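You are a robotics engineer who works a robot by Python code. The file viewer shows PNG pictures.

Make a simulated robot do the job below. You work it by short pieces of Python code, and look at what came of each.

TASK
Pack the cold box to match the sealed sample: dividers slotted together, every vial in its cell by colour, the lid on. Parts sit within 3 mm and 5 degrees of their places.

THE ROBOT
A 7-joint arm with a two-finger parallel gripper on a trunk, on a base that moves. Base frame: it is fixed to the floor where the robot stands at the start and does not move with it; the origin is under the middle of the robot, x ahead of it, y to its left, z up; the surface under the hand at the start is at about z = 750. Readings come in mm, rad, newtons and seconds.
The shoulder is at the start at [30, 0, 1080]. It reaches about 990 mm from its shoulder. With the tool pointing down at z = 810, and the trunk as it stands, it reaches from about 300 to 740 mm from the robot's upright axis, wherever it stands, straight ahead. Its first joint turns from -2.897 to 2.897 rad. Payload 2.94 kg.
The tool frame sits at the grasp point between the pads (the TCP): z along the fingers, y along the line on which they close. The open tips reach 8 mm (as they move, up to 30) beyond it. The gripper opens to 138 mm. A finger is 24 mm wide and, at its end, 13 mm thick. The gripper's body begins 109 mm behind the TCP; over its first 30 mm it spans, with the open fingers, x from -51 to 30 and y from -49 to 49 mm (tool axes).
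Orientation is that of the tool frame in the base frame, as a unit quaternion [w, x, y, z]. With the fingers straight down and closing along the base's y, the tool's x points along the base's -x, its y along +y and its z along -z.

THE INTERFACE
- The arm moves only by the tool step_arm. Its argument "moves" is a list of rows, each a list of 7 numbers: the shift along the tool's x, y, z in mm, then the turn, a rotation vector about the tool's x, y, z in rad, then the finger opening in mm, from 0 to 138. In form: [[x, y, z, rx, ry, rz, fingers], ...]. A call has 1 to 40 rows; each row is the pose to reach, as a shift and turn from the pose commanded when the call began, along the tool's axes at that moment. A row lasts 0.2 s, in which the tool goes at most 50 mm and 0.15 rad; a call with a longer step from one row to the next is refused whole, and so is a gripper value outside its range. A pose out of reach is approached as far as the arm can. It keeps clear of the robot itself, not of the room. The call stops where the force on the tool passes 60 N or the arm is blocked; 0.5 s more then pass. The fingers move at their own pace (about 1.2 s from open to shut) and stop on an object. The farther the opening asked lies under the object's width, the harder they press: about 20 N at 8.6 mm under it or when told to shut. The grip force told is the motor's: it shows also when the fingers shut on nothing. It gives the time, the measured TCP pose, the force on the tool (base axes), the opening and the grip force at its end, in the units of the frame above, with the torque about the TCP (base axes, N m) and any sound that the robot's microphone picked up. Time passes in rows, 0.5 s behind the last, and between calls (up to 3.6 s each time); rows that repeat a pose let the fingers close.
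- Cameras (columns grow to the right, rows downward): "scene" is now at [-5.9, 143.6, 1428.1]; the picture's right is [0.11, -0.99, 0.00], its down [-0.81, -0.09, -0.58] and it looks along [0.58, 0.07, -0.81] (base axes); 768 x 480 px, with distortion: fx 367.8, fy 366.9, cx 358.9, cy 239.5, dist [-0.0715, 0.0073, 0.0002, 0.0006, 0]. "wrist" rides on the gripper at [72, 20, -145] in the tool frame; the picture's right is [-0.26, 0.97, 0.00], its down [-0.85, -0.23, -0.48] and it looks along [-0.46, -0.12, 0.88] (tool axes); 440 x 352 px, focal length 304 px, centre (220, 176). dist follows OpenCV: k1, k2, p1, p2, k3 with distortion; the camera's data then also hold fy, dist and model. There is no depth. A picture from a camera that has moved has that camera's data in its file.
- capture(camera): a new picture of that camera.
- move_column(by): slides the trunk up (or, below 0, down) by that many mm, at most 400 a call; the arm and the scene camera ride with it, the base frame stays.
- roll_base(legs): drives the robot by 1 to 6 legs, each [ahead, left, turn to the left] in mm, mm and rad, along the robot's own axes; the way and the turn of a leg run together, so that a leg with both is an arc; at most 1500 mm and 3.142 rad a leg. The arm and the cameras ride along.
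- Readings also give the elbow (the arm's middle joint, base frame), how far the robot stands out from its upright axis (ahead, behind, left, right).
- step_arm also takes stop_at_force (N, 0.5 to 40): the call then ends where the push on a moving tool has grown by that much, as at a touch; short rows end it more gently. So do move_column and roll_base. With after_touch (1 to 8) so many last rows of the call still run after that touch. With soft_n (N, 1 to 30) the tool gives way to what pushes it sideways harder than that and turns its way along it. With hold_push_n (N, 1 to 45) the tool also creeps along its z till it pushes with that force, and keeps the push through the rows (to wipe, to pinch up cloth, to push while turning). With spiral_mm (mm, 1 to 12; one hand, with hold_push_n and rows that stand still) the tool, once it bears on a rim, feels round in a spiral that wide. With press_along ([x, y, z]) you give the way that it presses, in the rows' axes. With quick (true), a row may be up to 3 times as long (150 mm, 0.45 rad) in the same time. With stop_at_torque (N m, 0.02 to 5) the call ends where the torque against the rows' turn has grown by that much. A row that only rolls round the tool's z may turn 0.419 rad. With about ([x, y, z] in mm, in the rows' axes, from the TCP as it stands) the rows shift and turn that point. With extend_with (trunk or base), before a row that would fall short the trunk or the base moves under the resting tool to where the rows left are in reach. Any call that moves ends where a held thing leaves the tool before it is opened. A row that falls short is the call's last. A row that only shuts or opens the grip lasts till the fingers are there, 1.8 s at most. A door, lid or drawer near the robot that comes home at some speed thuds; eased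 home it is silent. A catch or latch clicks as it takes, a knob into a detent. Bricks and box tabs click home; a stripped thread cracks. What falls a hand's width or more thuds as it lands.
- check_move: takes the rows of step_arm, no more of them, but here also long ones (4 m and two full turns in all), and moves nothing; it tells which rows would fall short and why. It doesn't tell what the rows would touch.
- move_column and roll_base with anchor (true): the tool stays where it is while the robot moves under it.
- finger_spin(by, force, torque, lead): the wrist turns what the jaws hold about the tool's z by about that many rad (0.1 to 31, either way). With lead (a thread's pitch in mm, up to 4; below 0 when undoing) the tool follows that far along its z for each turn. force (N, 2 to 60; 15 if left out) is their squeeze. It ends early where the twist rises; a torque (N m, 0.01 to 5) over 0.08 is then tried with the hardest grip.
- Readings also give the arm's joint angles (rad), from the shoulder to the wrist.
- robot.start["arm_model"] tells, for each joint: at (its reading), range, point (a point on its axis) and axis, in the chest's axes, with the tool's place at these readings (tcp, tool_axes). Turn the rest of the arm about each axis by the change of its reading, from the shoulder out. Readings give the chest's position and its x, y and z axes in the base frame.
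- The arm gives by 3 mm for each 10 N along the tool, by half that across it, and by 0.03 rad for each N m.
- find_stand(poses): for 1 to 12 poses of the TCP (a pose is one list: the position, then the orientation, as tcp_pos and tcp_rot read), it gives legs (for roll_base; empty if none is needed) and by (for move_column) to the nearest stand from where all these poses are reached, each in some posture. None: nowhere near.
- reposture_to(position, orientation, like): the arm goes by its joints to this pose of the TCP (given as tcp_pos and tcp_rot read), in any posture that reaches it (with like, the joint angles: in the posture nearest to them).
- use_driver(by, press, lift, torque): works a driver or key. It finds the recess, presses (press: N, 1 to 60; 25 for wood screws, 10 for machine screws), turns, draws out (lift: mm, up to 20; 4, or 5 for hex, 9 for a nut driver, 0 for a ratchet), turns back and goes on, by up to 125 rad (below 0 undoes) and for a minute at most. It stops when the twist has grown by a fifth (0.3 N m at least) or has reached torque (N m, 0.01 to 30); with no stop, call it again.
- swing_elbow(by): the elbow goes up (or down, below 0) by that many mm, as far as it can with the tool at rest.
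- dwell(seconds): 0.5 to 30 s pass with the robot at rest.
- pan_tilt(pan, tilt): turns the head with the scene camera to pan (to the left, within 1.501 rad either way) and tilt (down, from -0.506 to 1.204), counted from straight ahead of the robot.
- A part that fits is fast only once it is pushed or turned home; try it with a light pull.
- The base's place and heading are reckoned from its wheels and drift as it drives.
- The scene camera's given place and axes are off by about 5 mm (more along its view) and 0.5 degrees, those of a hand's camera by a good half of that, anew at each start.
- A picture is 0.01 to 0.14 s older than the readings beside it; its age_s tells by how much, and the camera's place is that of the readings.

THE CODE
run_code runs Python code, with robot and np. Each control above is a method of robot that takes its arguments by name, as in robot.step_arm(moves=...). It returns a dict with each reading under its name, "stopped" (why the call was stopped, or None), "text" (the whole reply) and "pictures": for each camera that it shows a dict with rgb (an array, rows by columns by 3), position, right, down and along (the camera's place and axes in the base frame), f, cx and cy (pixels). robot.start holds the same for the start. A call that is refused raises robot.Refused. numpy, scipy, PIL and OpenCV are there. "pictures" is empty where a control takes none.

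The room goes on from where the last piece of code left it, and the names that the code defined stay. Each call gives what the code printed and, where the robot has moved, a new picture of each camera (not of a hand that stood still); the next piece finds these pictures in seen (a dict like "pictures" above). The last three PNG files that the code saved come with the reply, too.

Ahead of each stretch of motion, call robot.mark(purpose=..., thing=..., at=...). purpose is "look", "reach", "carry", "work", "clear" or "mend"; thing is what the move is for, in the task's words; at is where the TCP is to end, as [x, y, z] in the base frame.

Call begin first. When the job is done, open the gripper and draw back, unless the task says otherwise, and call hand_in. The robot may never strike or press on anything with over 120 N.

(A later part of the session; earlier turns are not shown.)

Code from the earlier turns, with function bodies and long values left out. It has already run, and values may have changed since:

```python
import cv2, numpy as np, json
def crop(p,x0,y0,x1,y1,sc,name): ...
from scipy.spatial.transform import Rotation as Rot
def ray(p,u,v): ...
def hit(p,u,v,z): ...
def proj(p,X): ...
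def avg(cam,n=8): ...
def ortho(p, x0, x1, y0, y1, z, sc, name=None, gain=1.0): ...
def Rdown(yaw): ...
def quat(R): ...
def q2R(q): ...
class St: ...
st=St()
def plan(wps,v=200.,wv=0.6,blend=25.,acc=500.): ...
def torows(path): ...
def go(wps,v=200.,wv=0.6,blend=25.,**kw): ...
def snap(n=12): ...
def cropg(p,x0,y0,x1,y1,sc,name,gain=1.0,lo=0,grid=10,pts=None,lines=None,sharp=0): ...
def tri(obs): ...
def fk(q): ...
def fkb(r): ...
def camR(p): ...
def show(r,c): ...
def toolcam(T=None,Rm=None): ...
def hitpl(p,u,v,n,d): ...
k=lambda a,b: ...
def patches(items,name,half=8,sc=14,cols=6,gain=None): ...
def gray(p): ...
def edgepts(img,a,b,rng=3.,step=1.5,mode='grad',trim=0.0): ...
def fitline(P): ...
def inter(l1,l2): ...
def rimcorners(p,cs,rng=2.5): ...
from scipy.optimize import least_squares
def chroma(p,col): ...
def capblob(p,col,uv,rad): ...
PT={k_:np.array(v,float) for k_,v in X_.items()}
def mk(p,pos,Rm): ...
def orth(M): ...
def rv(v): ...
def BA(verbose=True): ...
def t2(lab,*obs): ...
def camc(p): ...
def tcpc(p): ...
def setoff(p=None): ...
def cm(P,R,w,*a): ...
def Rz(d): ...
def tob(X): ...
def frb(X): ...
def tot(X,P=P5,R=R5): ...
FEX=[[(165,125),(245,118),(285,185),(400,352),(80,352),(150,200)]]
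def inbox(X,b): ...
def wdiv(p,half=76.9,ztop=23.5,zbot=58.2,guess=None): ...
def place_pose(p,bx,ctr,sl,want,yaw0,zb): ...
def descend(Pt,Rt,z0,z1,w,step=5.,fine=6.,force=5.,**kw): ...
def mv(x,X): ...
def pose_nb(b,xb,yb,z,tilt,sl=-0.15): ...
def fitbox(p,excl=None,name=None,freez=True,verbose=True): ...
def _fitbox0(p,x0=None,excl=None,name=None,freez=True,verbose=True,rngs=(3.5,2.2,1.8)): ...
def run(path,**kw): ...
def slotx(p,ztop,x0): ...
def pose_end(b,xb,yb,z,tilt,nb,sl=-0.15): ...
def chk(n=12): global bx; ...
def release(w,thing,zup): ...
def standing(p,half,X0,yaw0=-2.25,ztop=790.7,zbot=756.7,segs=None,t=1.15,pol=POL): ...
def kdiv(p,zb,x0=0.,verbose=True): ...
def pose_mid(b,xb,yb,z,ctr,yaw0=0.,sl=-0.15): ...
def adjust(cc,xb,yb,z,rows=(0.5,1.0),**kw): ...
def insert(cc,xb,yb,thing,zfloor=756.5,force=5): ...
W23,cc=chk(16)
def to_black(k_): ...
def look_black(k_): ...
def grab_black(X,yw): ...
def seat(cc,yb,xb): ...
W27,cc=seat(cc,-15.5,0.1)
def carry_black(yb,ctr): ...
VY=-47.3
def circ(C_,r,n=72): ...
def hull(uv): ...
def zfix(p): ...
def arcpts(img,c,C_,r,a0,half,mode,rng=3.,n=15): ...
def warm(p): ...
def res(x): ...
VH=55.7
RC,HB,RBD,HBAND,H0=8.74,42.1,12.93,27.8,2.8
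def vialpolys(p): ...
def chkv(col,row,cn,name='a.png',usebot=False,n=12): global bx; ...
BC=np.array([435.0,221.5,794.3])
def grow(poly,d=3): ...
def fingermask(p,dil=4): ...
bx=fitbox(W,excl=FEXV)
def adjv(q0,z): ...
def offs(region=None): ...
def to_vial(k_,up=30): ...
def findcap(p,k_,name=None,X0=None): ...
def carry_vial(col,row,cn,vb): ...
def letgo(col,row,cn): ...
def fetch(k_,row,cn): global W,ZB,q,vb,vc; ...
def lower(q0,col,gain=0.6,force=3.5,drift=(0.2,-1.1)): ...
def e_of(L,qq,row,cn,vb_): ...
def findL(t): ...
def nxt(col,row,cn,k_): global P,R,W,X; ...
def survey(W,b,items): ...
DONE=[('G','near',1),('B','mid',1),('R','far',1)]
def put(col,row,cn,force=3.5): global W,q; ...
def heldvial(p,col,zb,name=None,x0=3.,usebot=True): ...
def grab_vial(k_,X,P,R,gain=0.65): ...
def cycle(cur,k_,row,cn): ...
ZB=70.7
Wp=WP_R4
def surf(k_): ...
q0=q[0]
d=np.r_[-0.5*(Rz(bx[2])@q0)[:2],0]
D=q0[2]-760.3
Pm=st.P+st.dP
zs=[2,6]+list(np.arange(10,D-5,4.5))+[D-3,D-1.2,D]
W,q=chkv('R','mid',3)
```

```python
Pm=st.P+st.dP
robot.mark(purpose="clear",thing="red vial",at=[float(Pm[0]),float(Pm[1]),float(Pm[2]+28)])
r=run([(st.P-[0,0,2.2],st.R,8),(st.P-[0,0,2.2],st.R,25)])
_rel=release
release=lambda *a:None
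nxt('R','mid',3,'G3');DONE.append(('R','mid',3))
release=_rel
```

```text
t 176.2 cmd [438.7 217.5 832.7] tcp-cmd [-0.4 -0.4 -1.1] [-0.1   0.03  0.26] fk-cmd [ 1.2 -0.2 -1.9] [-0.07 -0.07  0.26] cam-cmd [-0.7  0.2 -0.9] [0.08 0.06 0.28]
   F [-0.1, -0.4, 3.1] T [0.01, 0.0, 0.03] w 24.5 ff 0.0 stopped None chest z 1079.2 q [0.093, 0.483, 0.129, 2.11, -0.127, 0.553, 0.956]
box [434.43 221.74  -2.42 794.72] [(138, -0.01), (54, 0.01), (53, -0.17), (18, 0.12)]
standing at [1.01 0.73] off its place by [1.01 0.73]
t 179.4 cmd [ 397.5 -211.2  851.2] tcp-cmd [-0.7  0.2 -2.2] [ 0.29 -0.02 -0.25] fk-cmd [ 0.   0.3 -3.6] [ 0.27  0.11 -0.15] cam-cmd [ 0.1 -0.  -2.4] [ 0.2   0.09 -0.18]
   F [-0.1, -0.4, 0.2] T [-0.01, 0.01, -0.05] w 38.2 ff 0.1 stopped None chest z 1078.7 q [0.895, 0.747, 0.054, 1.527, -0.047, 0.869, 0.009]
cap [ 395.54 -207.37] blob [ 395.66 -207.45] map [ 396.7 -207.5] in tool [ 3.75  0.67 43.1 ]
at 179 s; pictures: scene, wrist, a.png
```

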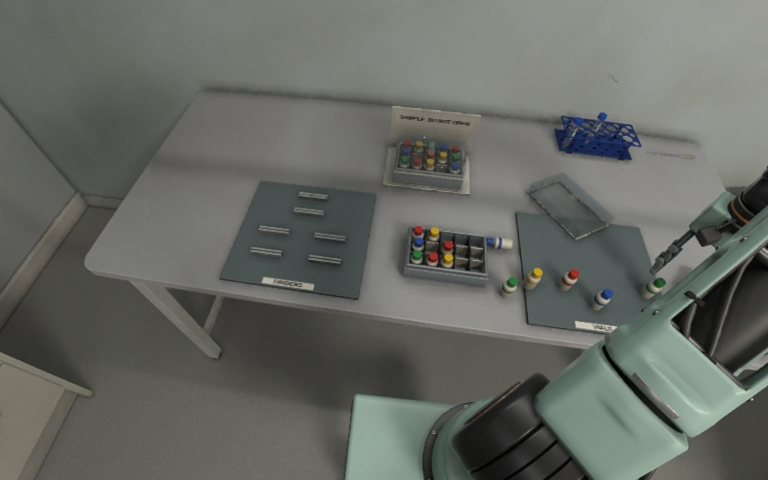

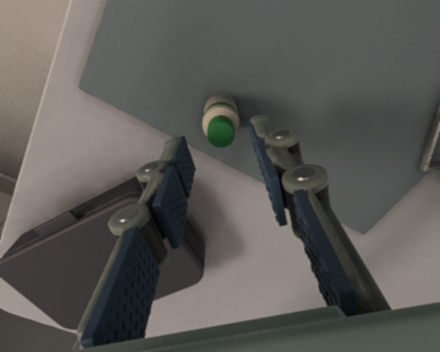

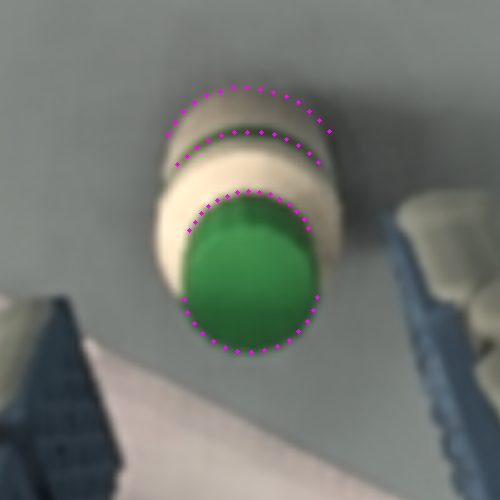

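```python
fetch('G3','far',3);survey(W,bx,DONE)
```

```text
t 181.1 cmd [ 398.  -211.1  836.5] tcp-cmd [ 0.4  1.8 -2.5] [ 0.23  0.13 -0.25] fk-cmd [ 0.2  0.5 -3.4] [ 0.18  0.11 -0.15] cam-cmd [ 1.2  0.7 -2.2] [ 0.24  0.19 -0.14]
   F [-1.4, -0.3, 0.6] T [0.01, 0.0, -0.01] w 17.4 ff 18.1 stopped None chest z 1078.7 q [0.892, 0.771, 0.052, 1.531, -0.049, 0.84, 0.012]
    mean force [0.05, 0.44, -0.17]
held: cap [ 3.86 -0.13] bottom [ 3.56 -1.63] zb 77.4 [(15, -0.75), (15, -0.15), (14, -0.15), (15, 0.16)]
t 184.5 cmd [469.5 217.8 884.8] tcp-cmd [ 1.6  0.4 -3.6] [ 0.34  0.12 -0.25] fk-cmd [ 2.2  0.7 -4.6] [ 0.34  0.06 -0.13] cam-cmd [ 2.   1.4 -3.1] [ 0.38  0.17 -0.16]
   F [0.3, -0.6, -0.8] T [0.03, 0.02, 0.02] w 17.4 ff 18.3 stopped None chest z 1079.3 q [0.15, 0.443, 0.197, 1.979, -0.126, 0.73, 0.956]
box [435.55 222.87  -2.37 794.72] [(102, -0.01), (26, 0.08), (68, -0.1), (54, 0.0)]
held: cap [ 4.17 -0.36] bottom [ 2.49 -1.18] zb 77.4 [(15, -0.14), (15, -0.2), (14, 0.08)]
offset from cell: by grasp [7.400e-01 4.200e-01 8.033e+02] by now [ 1.800e+00 -3.000e-02  8.033e+02] cap [  1.24   1.71 851.3 ]
survey {('far', 1): ([-0.6, 2.4], 8), ('near', 2): ([-1.1, -0.5], 11), ('far', 2): ([1.0, -0.7], 12), ('near', 3): ([-0.3, -0.0], 17), ('mid', 3): ([0.6, 0.3], 16)}
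at 185 s; pictures: scene, wrist, b.png, a.png
```

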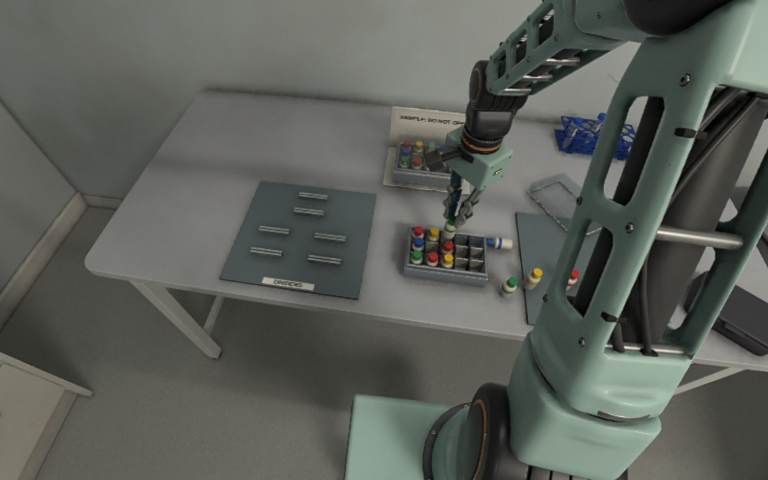

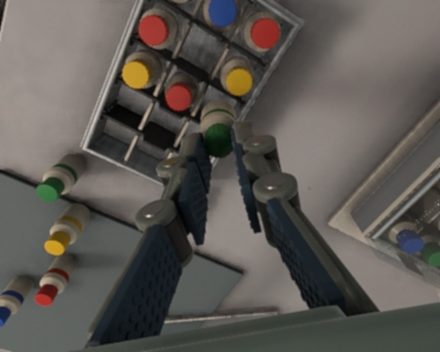

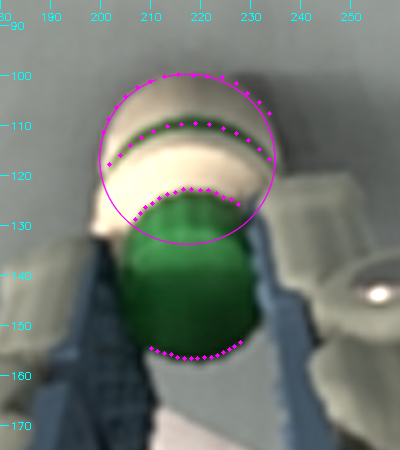

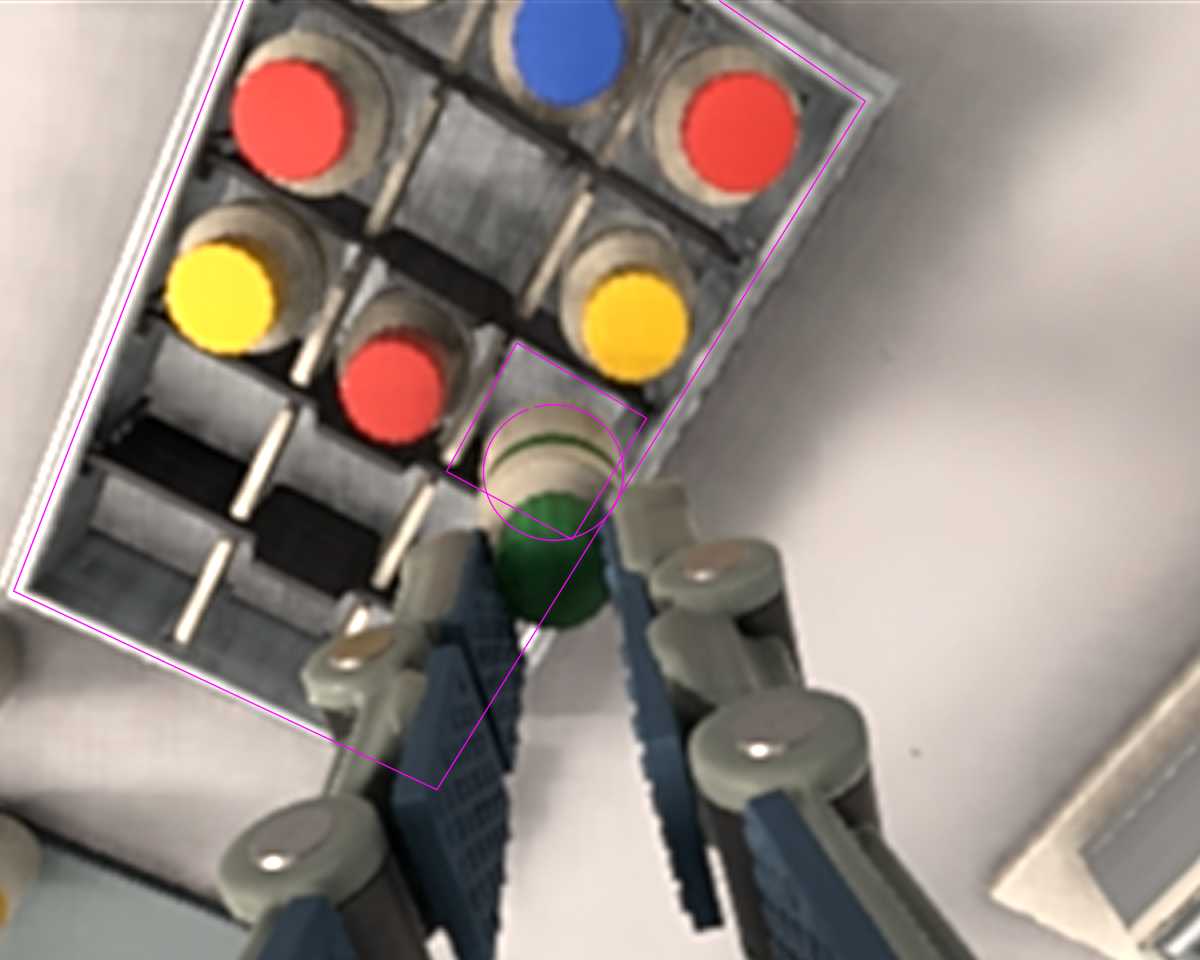

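```python
cycle(('G','far',3),'Y1','mid',4)
```

```text
correction [-0.55 -0.    0.  ] drift [-0.55 -0.37]
STOP: stopped in row 15: the force on the tool changed by as much as was asked; the commanded pose now lies on the row's line, as far along as the tool got
t 188.1 cmd [468.9 217.8 837.2] tcp-cmd [ 0.2  0.8 -4.3] [ 0.34  0.12 -0.25] fk-cmd [ 0.7 -0.2 -4.6] [ 0.32  0.05 -0.11] cam-cmd [ 1.1 -0.7 -2.4] [ 0.33  0.25 -0.16]
   F [-0.4, 0.3, 0.6] T [-0.04, 0.02, -0.03] w 17.4 ff 18.3 stopped stopped in row 15: the force on the tool changed by as much as was asked; the commanded pose now lies on the row's line, as far along as the tool got chest z 1079.3 q [0.127, 0.536, 0.168, 2.005, -0.15, 0.611, 0.974]
    stopped in row 15 the force on the tool changed by as much as was asked; the commanded pose now lies on the row's line, as far along as the tool got
box [435.53 221.56  -2.43 795.08] [(119, -0.0), (19, -0.02), (81, 0.2), (51, 0.0)]
held: cap [ 4.02 -0.2 ] bottom [ 2.45 -0.39] zb 77.4 [(15, -0.21), (15, -0.05), (15, -0.02)]
offset from cell: by grasp [-1.0400e+00 -6.2000e-01  7.5605e+02] by now [ 6.2000e-01 -5.3000e-01  7.5604e+02] cap [-2.4000e-01  7.2000e-01  8.0404e+02]
survey {('far', 1): ([-0.5, 2.4], 11), ('near', 2): ([-1.0, -0.5], 14), ('near', 3): ([-0.1, 0.1], 21), ('mid', 3): ([0.8, 0.4], 20)}
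DOWN [1.01 1.8 ] [-0.25  0.83]
t 188.7 cmd [468.9 217.8 837.2] tcp-cmd [ 0.1  0.8 -4.4] [ 0.34  0.12 -0.25] fk-cmd [ 0.7 -0.2 -4.6] [ 0.32  0.06 -0.11] cam-cmd [ 1.  -0.7 -2.5] [ 0.33  0.26 -0.16]
   F [-0.8, -0.2, -0.8] T [0.0, -0.01, -0.01] w 24.1 ff 0.1 stopped None chest z 1079.3 q [0.127, 0.536, 0.168, 2.005, -0.15, 0.611, 0.974]
    mean force [0.28, 0.41, 0.0]
box [435.55 221.56  -2.41 795.13] [(120, -0.0), (19, -0.01), (68, 0.09), (46, 0.0)]
standing at [30.61  0.41] off its place by [-0.49  0.41]
t 190.9 cmd [391.6  42.9 851.9] tcp-cmd [-1.3 -0.8 -6.7] [ 0.32  0.01 -0.36] fk-cmd [-0.1 -1.7 -6.6] [ 0.31  0.1  -0.41] cam-cmd [ 1.2 -1.8 -4.7] [ 0.32  0.09 -0.24]
   F [0.2, 0.4, 0.1] T [0.01, 0.01, -0.02] w 37.5 ff 0.0 stopped None chest z 1079.3 q [0.541, 0.429, 0.113, 2.142, -0.084, 0.574, 0.469]
cap [390.71  45.72] blob [390.92  46.05] map [390.6  46.6] in tool [ 3.99  1.06 40.44]
t 192.5 cmd [392.1  43.4 839.8] tcp-cmd [-0.6 -0.3 -5.6] [ 0.17 -0.05  0.26] fk-cmd [-0.9  0.5 -7. ] [0.28 0.1  0.29] cam-cmd [-1.4  0.4 -5.1] [0.3  0.14 0.31]
   F [0.6, -0.1, 0.2] T [0.01, -0.01, 0.01] w 17.6 ff 17.1 stopped None chest z 1079.3 q [0.532, 0.456, 0.11, 2.15, -0.093, 0.539, 0.471]
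    mean force [0.24, -0.01, 0.18]
held: cap [1.75 0.32] bottom [ 1.55 -0.69] zb 77.5 [(15, -0.62), (15, -0.42), (15, -0.16), (15, 0.23)]
t 194.7 cmd [434.7 188.5 887.5] tcp-cmd [-0.4  2.2 -5.2] [ 0.25 -0.04  0.32] fk-cmd [ 1.3  0.8 -4.1] [ 0.31 -0.06  0.27] cam-cmd [-0.  -0.3 -4.2] [0.33 0.04 0.31]
   F [-0.8, -0.1, 0.3] T [0.01, -0.03, 0.01] w 17.6 ff 17.2 stopped None chest z 1079.1 q [0.251, 0.363, 0.225, 2.101, -0.126, 0.686, 0.883]
box [435.66 220.8   -2.33 793.77] [(97, -0.0), (2, 0.18), (68, -0.04), (37, 0.01)]
held: cap [ 1.98 -0.02] bottom [ 0.63 -0.43] zb 77.5 [(15, -0.11), (15, -0.47), (15, 0.11)]
offset from cell: by grasp [-5.1000e-01  4.3000e-01  8.0596e+02] by now [ 3.2000e-01 -3.0000e-02  8.0596e+02] cap [-4.6000e-01  1.2200e+00  8.5396e+02]
survey {('far', 1): ([-0.4, 2.4], 19), ('far', 2): ([1.0, -0.3], 18), ('near', 3): ([0.3, 0.2], 8), ('mid', 3): ([0.8, 0.6], 13), ('far', 3): ([-0.6, 0.1], 19)}
at 195 s; pictures: scene, wrist, c.png, b.png, a.png
```

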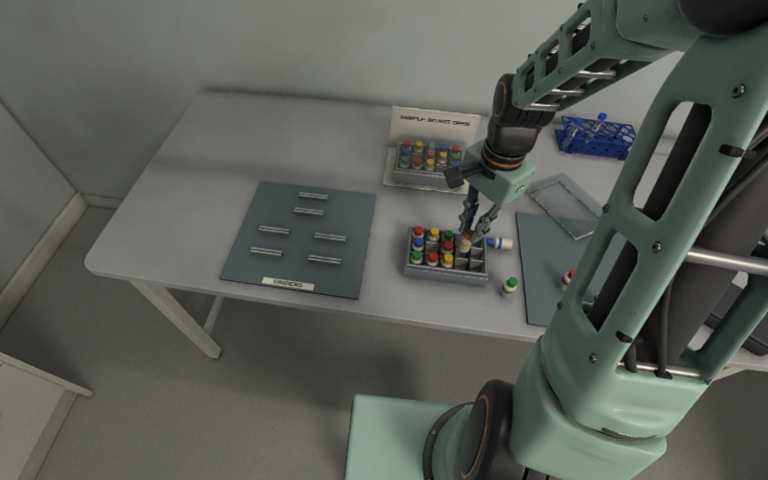

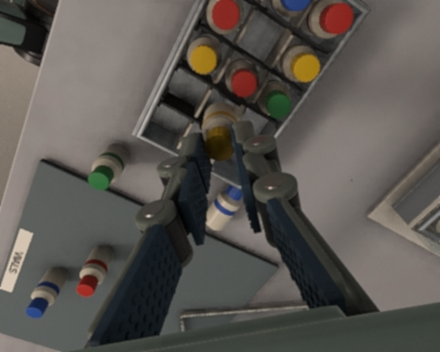

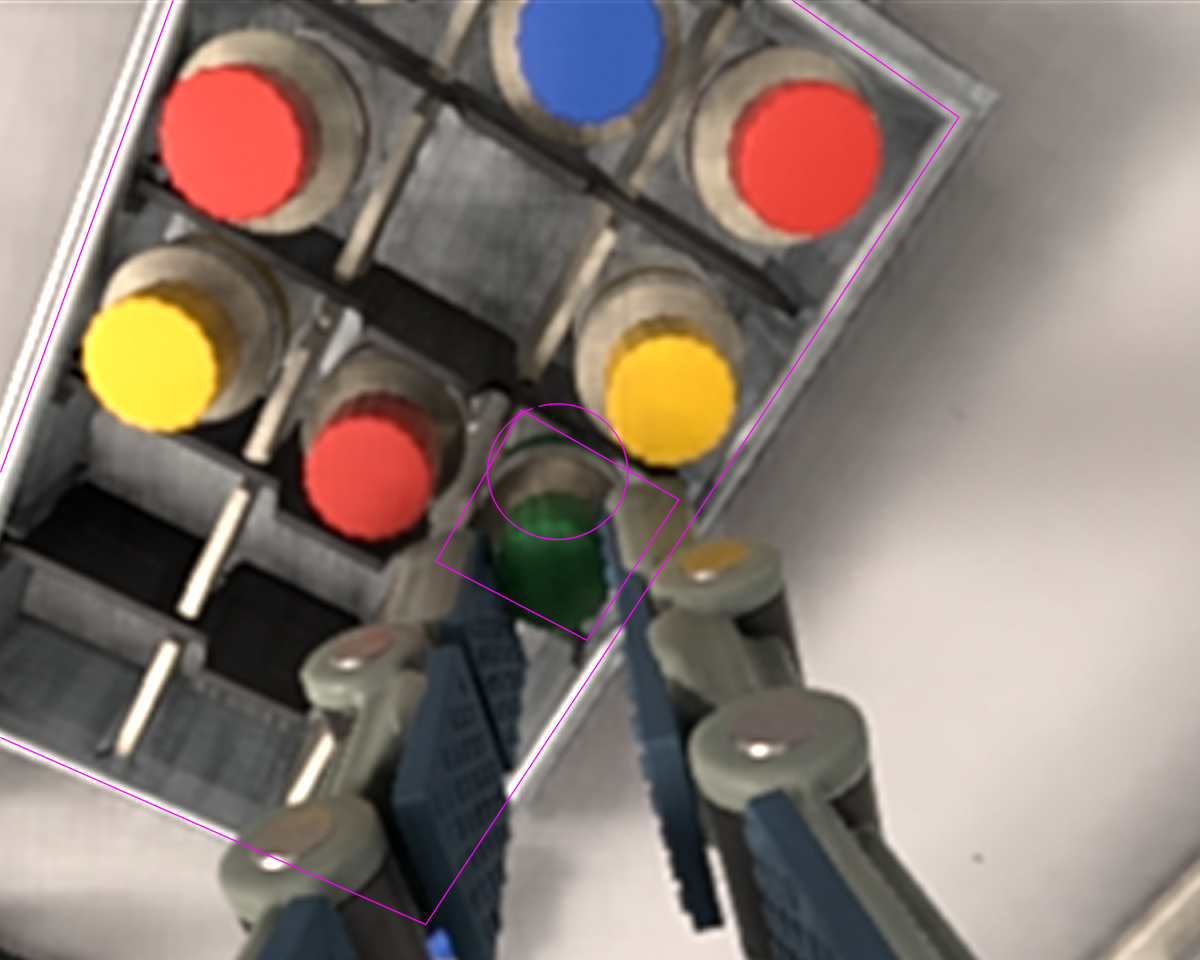

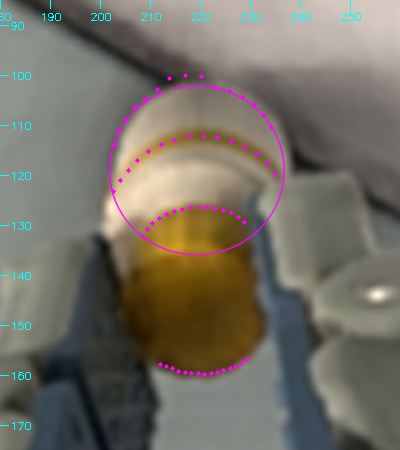

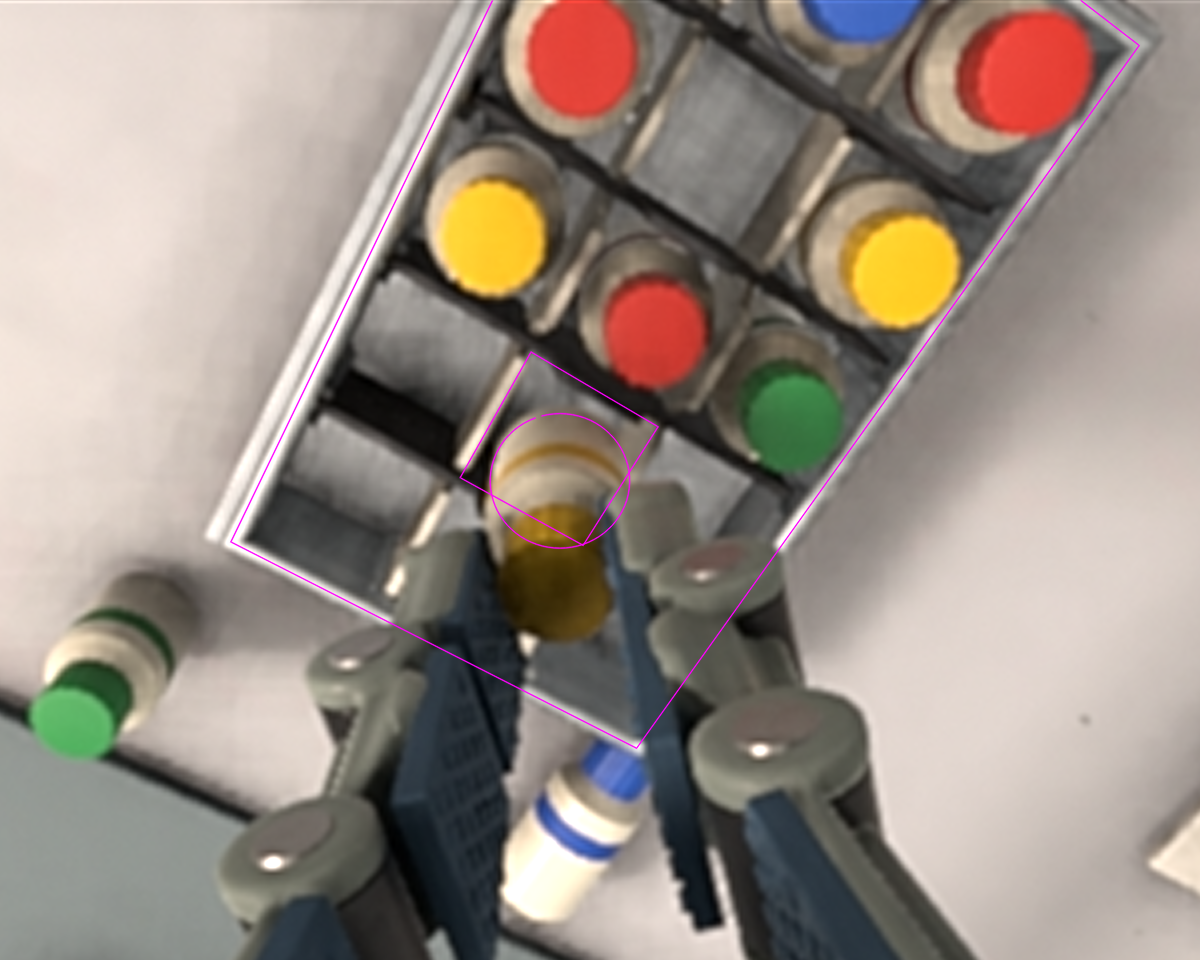

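```python
Wly=W;bxly=bx.copy()
ok=put('Y','mid',4)
def Rx(d): return Rot.from_euler('x',d,degrees=True).as_matrix()
AL=35.;AY=-2.2
Rpick=Rz(AY)@Rx(-AL)@Rdown(-90);Rplace=Rz(AY)@Rx(90-AL)@Rdown(-90)
G=np.array([489.3,90.5,763.15]);Tg=G-27.7*Rpick[:,2];Gp=np.array([490,98,750.2+18.2]);Tp=Gp-27.7*Rplace[:,2]
offs('box')
test=[cm(st.P+st.dP+[0,0,35],st.R,25),cm(Tg-70*Rpick[:,2],Rpick,44),cm(Tg,Rpick,44),cm(Tg+[0,0,25],Rpick,16),cm(Tp+[0,0,25],Rplace,16),cm(Tp,Rplace,16),cm(Tp-45*Rplace[:,2],Rplace,44),cm([490,95,850],Rdown(VY),38)]
print(robot.check_move(moves=torows(test))['text'])
c=camc(Wly);c['position']=c['position']-[bxly[0]-BC[0],bxly[1]-BC[1],bxly[3]-BC[2]]
_=ortho(c,465,515,60,140,763.15,9,'b.png',1.4)
```

```text
correction [0.15 0.07 0.  ] drift [ 0.1  -0.62]
STOP: stopped in row 14: the force on the tool changed by as much as was asked; the commanded pose now lies on the row's line, as far along as the tool got
t 198.1 cmd [434.9 188.6 838. ] tcp-cmd [ 2.1  0.6 -5.2] [ 0.25 -0.04  0.32] fk-cmd [ 1.9 -0.2 -5.1] [0.36 0.02 0.26] cam-cmd [ 1.1 -1.3 -3.1] [0.4  0.11 0.37]
   F [-0.4, -0.6, 0.2] T [-0.02, 0.0, 0.03] w 17.6 ff 17.2 stopped stopped in row 14: the force on the tool changed by as much as was asked; the commanded pose now lies on the row's line, as far along as the tool got chest z 1079.0 q [0.22, 0.476, 0.188, 2.119, -0.162, 0.557, 0.911]
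    stopped in row 14 the force on the tool changed by as much as was asked; the commanded pose now lies on the row's line, as far along as the tool got
box [435.57 221.28  -2.3  795.44] [(115, -0.03), (1, 0.8), (69, -0.0), (49, 0.01)]
held: cap [ 1.64 -0.59] bottom [ 1.11 -0.09] zb 77.5 [(15, -0.04), (15, -0.14), (8, 0.12)]
offset from cell: by grasp [ 6.8000e-01 -5.9000e-01  7.5577e+02] by now [ 1.4100e+00 -4.8000e-01  7.5577e+02] cap [ 6.3000e-01 -5.0000e-01  8.0377e+02]
survey {('far', 1): ([-0.4, 2.3], 24), ('far', 2): ([1.0, -0.4], 22), ('near', 3): ([0.2, -0.0], 10), ('far', 3): ([-0.6, -0.0], 23)}
DOWN [-0.15  2.14] [0.86 0.99]
every row is in reach
at 198 s; pictures: scene, wrist, a.png, b.png
```

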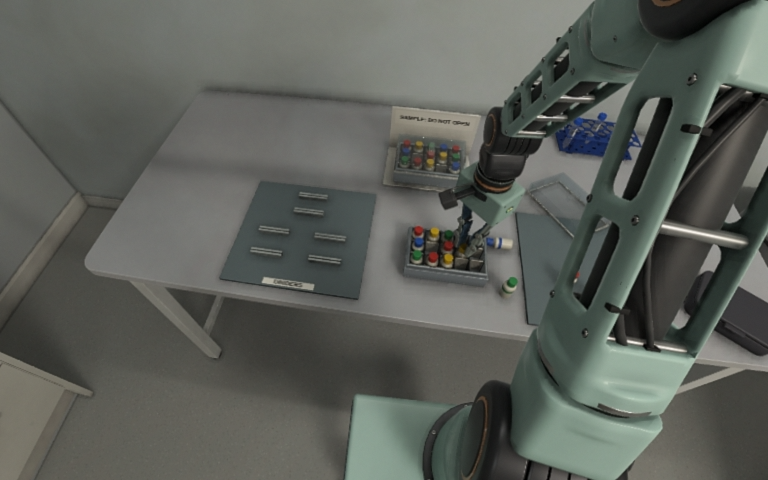

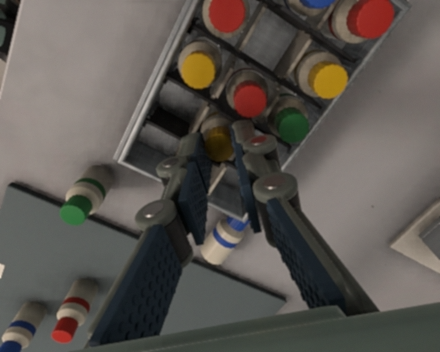

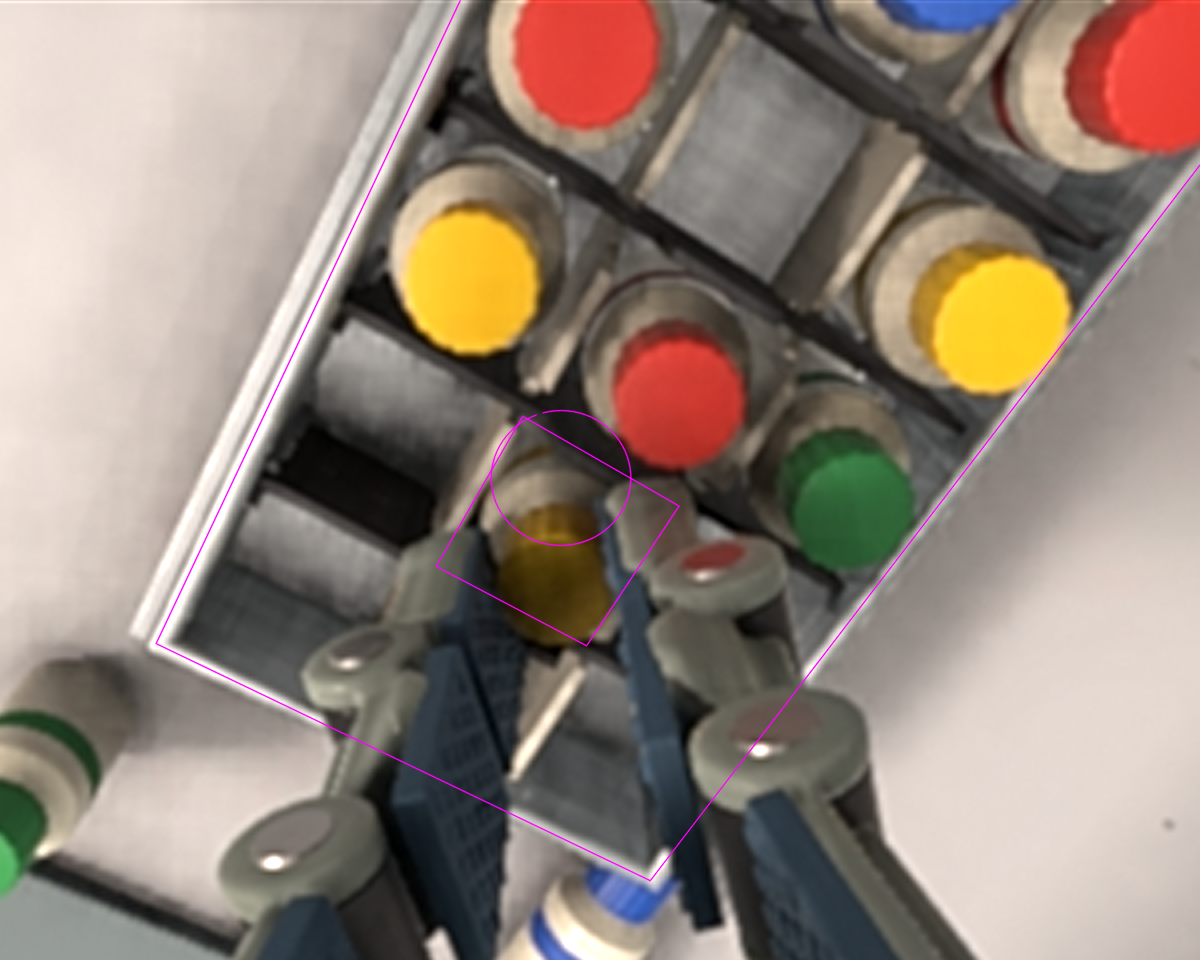

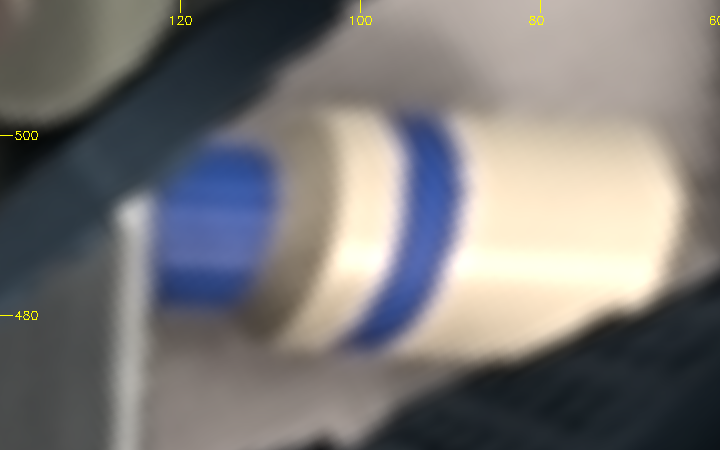

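```python
import inspect,dis,types
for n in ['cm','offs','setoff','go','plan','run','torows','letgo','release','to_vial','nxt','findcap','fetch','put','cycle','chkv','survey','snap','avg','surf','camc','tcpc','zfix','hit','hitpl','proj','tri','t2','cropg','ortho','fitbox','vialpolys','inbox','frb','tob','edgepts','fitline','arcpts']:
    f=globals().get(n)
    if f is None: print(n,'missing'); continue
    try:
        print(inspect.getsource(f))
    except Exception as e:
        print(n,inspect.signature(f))
print(st.P,st.w); print(np.round(st.R,3))
print(PT); print(DONE)
print(G,Tg,Gp,Tp); print(np.round(Rpick,3)); print(np.round(Rplace,3))
print(offs('box'),offs('mat'))
```

```text
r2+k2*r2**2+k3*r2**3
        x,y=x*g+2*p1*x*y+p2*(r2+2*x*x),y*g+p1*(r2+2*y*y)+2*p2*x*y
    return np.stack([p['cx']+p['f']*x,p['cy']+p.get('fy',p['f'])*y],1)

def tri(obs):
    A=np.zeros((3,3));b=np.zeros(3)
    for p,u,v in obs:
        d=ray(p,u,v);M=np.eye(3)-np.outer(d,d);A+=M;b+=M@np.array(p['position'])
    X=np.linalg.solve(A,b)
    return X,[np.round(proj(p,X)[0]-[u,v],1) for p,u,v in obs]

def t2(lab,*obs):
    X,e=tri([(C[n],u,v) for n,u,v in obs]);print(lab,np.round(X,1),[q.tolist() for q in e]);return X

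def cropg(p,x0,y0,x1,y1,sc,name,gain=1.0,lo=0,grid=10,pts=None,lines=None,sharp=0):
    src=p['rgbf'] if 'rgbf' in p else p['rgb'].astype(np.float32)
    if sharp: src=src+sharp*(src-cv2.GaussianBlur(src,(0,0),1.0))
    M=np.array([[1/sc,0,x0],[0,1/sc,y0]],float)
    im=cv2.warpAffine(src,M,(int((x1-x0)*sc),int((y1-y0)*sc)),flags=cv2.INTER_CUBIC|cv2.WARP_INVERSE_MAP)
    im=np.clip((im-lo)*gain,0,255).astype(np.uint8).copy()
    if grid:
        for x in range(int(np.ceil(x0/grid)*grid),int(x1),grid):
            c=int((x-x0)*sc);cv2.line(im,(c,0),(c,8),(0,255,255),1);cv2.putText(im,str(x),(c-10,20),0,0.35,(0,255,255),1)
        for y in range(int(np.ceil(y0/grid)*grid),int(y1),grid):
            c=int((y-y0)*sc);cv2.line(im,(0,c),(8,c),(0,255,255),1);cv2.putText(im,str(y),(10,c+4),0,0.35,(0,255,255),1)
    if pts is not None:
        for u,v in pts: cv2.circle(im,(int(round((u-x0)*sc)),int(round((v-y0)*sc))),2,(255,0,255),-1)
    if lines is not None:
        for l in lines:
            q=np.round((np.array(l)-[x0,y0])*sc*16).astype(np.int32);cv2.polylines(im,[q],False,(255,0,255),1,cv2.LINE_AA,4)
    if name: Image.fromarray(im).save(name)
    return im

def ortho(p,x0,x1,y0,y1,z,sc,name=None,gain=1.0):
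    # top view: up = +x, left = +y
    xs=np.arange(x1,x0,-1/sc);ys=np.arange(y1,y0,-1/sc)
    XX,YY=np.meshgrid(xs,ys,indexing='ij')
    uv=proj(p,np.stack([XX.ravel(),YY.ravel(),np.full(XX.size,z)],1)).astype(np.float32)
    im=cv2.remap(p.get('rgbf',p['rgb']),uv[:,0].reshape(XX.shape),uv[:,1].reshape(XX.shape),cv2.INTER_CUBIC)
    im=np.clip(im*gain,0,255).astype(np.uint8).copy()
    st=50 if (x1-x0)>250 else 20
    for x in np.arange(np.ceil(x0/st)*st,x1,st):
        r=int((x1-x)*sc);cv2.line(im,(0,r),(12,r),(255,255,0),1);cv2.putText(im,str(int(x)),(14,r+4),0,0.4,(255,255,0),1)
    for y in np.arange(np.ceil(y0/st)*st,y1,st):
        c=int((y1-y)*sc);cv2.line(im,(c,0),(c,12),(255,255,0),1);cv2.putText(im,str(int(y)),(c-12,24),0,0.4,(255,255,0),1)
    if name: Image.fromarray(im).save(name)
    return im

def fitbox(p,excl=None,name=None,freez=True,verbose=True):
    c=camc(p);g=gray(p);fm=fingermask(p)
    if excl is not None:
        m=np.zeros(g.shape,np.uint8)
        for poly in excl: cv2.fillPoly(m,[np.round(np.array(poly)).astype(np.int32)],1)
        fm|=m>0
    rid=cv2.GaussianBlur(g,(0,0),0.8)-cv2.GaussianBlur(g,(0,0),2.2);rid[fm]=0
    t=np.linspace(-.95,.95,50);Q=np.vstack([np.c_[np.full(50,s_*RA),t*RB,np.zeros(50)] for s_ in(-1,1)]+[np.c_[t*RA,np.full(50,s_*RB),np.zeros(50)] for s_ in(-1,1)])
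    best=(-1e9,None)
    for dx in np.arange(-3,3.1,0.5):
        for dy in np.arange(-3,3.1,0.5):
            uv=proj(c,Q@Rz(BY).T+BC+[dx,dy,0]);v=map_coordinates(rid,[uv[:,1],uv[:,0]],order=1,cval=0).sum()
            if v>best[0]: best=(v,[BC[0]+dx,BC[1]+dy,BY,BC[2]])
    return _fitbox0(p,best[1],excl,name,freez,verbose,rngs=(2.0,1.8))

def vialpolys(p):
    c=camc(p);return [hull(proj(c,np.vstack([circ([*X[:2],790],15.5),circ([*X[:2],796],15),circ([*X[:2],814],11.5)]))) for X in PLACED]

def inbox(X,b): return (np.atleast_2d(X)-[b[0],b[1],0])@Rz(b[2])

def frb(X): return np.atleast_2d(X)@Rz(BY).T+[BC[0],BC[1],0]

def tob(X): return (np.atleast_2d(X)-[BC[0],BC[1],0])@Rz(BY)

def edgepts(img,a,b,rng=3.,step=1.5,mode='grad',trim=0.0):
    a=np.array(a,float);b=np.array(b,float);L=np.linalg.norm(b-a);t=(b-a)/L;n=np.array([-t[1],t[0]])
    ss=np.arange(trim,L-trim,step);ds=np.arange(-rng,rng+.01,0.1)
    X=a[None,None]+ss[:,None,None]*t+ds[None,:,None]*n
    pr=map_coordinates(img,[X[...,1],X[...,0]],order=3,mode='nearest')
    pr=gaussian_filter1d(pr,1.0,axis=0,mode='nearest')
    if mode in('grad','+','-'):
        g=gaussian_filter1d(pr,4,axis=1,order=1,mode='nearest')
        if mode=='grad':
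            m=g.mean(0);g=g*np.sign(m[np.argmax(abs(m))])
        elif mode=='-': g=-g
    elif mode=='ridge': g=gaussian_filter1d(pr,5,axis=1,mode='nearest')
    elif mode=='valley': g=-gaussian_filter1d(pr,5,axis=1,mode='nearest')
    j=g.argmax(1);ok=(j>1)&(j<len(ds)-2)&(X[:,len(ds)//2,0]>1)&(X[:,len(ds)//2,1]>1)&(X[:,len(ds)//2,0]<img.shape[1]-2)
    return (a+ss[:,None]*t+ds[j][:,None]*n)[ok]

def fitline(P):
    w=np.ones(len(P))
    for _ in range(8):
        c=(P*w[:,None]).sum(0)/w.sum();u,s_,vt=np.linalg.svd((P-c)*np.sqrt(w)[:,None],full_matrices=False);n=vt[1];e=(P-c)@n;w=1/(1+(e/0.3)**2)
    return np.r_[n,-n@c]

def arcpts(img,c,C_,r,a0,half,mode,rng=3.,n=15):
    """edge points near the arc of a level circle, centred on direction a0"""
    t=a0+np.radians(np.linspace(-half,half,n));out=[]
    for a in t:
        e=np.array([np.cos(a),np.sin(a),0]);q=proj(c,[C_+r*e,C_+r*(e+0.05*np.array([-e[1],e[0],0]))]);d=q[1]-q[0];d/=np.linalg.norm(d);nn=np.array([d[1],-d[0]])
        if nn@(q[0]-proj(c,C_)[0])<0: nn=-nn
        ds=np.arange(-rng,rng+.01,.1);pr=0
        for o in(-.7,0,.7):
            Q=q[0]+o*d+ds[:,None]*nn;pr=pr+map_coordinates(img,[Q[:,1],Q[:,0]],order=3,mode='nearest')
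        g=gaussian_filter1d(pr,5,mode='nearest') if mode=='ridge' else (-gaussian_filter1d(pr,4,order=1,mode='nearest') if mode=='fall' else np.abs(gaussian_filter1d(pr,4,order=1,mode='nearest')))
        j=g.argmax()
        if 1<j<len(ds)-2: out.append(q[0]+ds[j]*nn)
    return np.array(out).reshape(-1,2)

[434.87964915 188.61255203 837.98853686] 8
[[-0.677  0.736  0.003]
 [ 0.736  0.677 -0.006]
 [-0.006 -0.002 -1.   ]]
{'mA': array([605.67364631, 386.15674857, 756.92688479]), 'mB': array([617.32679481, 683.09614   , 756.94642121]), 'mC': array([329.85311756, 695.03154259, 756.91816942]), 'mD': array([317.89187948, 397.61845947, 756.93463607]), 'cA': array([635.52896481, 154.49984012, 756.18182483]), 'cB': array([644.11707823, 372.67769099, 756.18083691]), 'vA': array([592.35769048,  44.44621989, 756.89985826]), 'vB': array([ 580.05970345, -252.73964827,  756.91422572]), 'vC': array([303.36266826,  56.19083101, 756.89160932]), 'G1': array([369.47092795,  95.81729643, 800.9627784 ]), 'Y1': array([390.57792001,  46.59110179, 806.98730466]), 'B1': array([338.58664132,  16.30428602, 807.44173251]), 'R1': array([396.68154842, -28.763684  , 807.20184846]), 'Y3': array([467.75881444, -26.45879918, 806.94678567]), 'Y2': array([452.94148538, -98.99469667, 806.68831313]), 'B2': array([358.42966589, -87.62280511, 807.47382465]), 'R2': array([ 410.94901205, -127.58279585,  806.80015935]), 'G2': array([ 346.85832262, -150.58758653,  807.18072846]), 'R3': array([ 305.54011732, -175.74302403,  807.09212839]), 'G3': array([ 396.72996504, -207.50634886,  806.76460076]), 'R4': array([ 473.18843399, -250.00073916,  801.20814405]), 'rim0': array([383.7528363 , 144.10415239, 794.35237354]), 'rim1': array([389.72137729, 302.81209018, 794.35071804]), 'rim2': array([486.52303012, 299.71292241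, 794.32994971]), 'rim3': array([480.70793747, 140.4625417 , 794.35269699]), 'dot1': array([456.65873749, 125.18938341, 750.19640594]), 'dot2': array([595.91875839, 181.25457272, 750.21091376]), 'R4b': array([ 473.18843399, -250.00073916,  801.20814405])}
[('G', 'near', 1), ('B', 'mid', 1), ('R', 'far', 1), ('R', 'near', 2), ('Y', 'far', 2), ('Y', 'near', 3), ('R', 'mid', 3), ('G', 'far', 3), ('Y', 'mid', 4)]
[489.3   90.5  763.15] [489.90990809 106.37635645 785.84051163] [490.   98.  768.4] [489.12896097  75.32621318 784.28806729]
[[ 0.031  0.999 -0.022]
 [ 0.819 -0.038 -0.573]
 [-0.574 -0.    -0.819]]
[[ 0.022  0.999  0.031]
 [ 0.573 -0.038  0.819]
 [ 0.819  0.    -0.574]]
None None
at 198 s; pictures: none, as the robot has not moved
```

```python
Wl=letgo('Y','mid',4)
offs('mat');print(st.dP,np.degrees(Rot.from_matrix(st.dR).as_rotvec()))
zt_=Rpick[:,2]
wps=[(st.P+[0,0,36],st.R,st.w,100),cm(Tg-75*zt_,Rpick,44,160),cm(Tg-28*zt_,Rpick,44,80)]
path=plan(wps,200,0.6,14)
for P_,R_,w_ in path:
    Pm=P_+st.dP
    c=np.array([Pm+R_@[a,b,29.5] for a in(-12,12) for b in(-w_/2-13,w_/2+13)])
    print(np.round(Pm,1),w_,'lowest corner',np.round(c[c[:,2].argmin()],1))
print(robot.check_move(moves=torows(path))['text'])
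```

```text
t 198.6 cmd [434.9 188.6 838. ] tcp-cmd [ 2.   0.7 -5.3] [ 0.3   0.06 -0.19] fk-cmd [ 0.8  0.4 -5.5] [ 0.37  0.14 -0.11] cam-cmd [ 1.2 -0.6 -4.4] [ 0.4   0.11 -0.17]
   F [0.7, -0.5, 0.6] T [-0.03, 0.01, 0.03] w 24.4 ff 0.0 stopped None chest z 1079.1 q [0.218, 0.476, 0.187, 2.121, -0.161, 0.557, 0.918]
    mean force [-0.01, 0.24, 0.01]
box [435.15 221.56  -2.32 794.22] [(115, -0.01), (0, None), (55, -0.0), (31, 0.0)]
standing at [  0.89 -30.97] off its place by [0.89 0.13]
[ 1.22944568  0.21088274 -5.14437429] [ 0.27381668  0.14803424 -0.06750332]
[436.1 188.8 844.3] 25.0 lowest corner [446.8 214.7 814.7]
[436.4 188.6 862.5] 25.0 lowest corner [447.2 214.5 832.9]
[440.6 185.6 867.1] 44 lowest corner [460.7 215.4 836.3]
[447.4 180.8 864.5] 44 lowest corner [470.9 206.3 832.3]
[454.1 176.  861.8] 44 lowest corner [480.7 196.9 828.7]
[460.9 171.2 859.2] 44 lowest corner [490.  187.1 825.5]
[467.6 166.4 856.6] 44 lowest corner [498.9 177.1 822.8]
[474.4 161.6 854. ] 44 lowest corner [507.3 166.9 820.4]
[481.2 156.8 851.3] 44 lowest corner [515.2 156.6 818.5]
[487.9 152.  848.7] 44 lowest corner [522.6 146.4 817. ]
[491.1 146.2 842.5] 44 lowest corner [455.9 140.2 811.4]
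[491.1 137.7 830.7] 44 lowest corner [456.  131.8 799.6]
[490.8 128.6 817.6] 44 lowest corner [455.6 122.7 786.5]
[490.5 122.4 808.8] 44 lowest corner [455.4 116.5 777.7]
every row is in reach
at 199 s; pictures: scene, wrist
```

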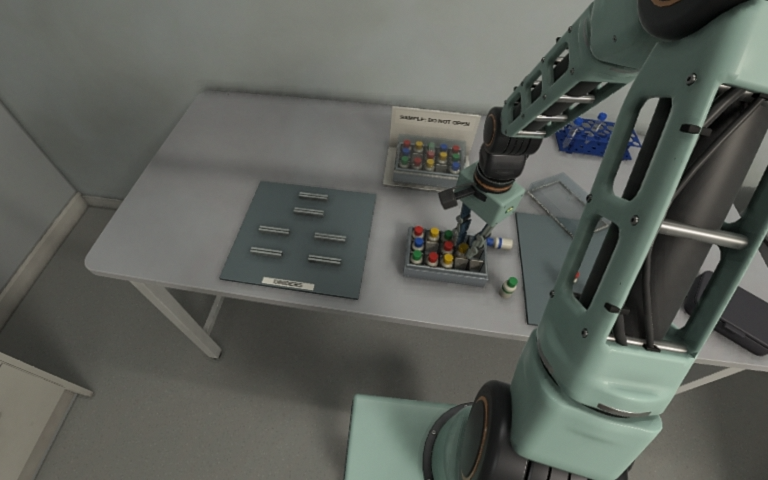

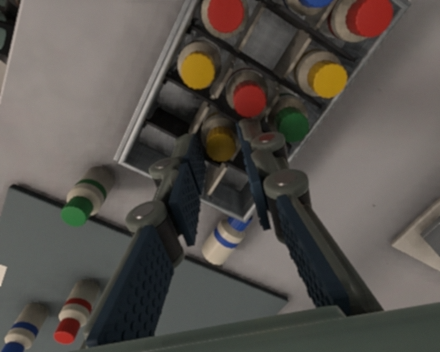

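```python
robot.mark(purpose="reach",thing="blue vial",at=[float(x) for x in Tg])
r=run(path)
W=snap(12);c,P,R=zfix(W);print(np.round(P,1),np.round(Tg-28*zt_,1),np.degrees(Rot.from_matrix(R@Rpick.T).as_rotvec()))
ax=Rz(np.radians(-2.2))@[0,1,0];ex=Rz(np.radians(-2.2))@[1,0,0]
B0=G-18.2*ax
def ring(s,r_,B0=B0,ax=ax): 
    e1=np.cross(ax,[0,0,1]);t=np.linspace(0,2*np.pi,60);return B0+s*ax+r_*(np.cos(t)[:,None]*e1+np.sin(t)[:,None]*np.array([0,0,1]))
ls=[proj(c,ring(0,13)),proj(c,ring(35,13)),proj(c,ring(55.7,8.75))]
cropg(W,120,40,360,280,4,'a.png',1.6,0,grid=20,lines=ls,sharp=0.5)
```

```text
t 201.9 cmd [489.3 122.2 813.9] tcp-cmd [ 3.6  1.2 -5. ] [ 0.04 -0.02 -0.02] fk-cmd [ 3.6  0.6 -6.1] [ 0.17 -0.13 -0.06] cam-cmd [ 2.8  1.5 -3.6] [ 0.24 -0.04 -0.08]
   F [0.3, 0.2, -0.2] T [0.01, 0.0, -0.04] w 43.6 ff 0.0 stopped None chest z 1078.9 q [-0.41, 0.784, -0.337, 1.876, -0.572, 0.719, 2.241]
[492.4 124.1 809. ] [490.5 122.4 808.8] [-0.02901089 -0.19222905 -0.01780866]
at 202 s; pictures: scene, wrist, a.png
```

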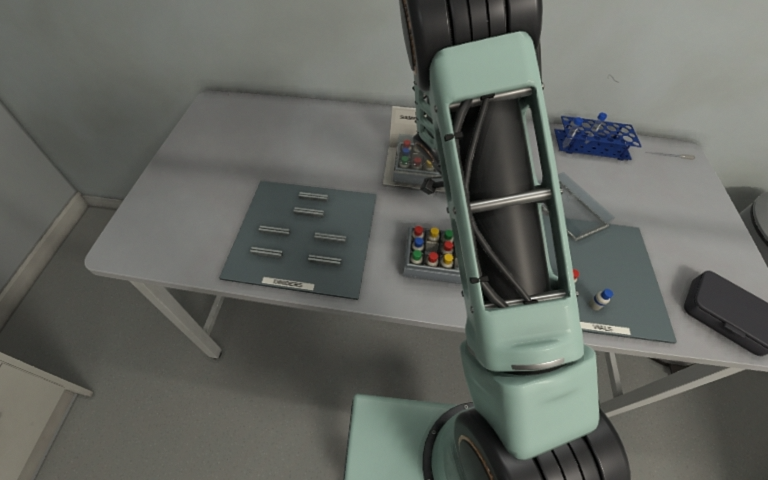

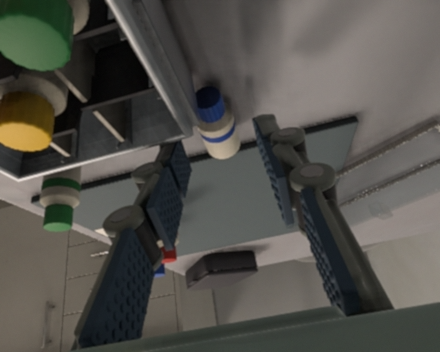

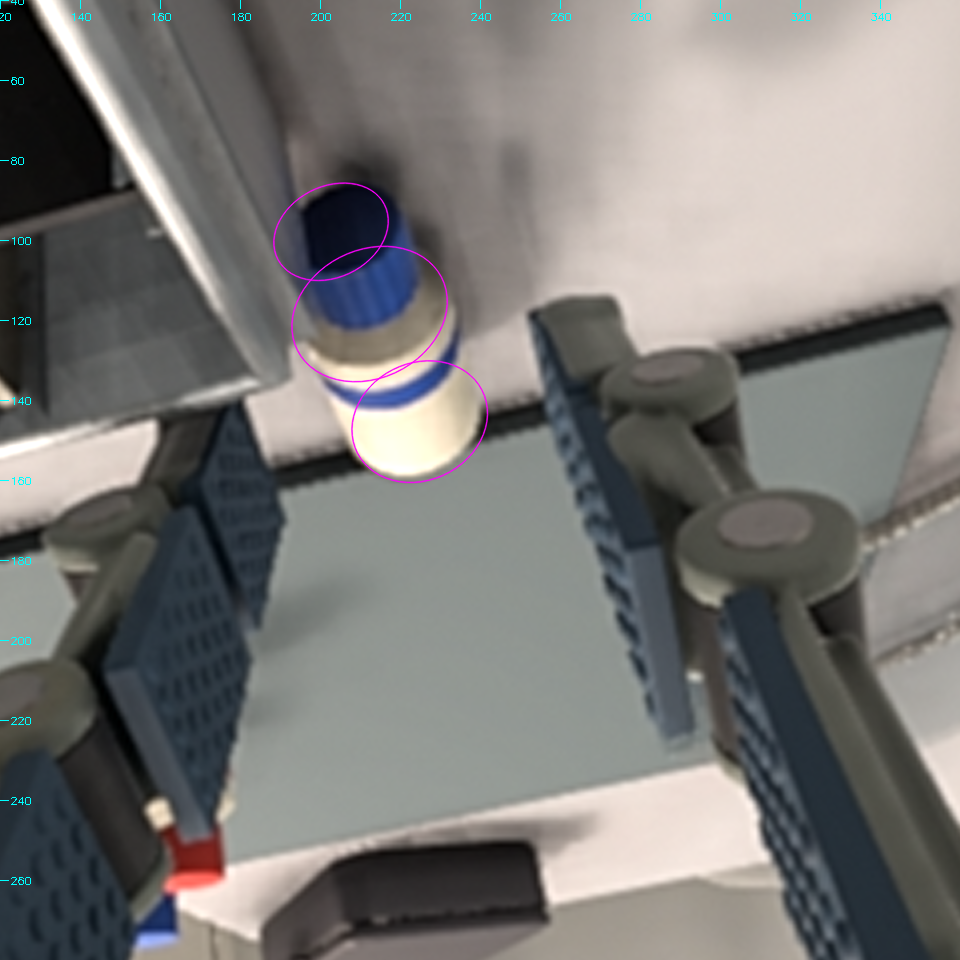

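```python
WB1=dict(W,cz=c)
# silhouettes picked from the picture: cap left/right, body left/right, band near edge, cap base edge
def P2(u,v): return (120+u/4,40+v/4)
obs=[('capL',P2(303,235)),('capL',P2(316,295)),('capR',P2(403,215)),('capR',P2(416,265)),('bodL',P2(313,372)),('bodL',P2(352,450)),('bodR',P2(458,320)),('bodR',P2(478,400))]
def res(x):
    a=Rz(np.radians(x[1]))@[0,1,0];B=np.array([x[0],90.5,763.15]);o=[]
    for n,(u,v) in obs:
        d=ray(c,u,v);nn=np.cross(d,a);nn/=np.linalg.norm(nn);o.append(abs((c['position']-B)@nn)-(8.75 if n[:3]=='cap' else 13))
    return o
s=least_squares(res,[489.3,-2.2]);print(s.x,np.round(s.fun,2))
ax=Rz(np.radians(s.x[1]))@[0,1,0]
for yb in(72.3,):
    B0=np.array([s.x[0],90.5,763.15])-(90.5-yb)*ax
    ls=[proj(c,ring(h,r_,B0,ax)) for h,r_ in((0,13),(HBAND,13),(HB,8.75),(55.7,8.75))]
    cropg(W,170,70,270,170,9,'a.png',1.5,0,grid=10,lines=ls,sharp=0.5)
print(HBAND,HB,H0,RBD,RC,VH)
S=avg('scene',4)
```

```text
[ 489.42098001 -263.9275155 ] [-1.74 -0.43 -0.96 -0.88  0.37 -0.7  -0.58 -0.06]
27.8 42.1 2.8 12.93 8.74 55.7
at 202 s; pictures: a.png
```

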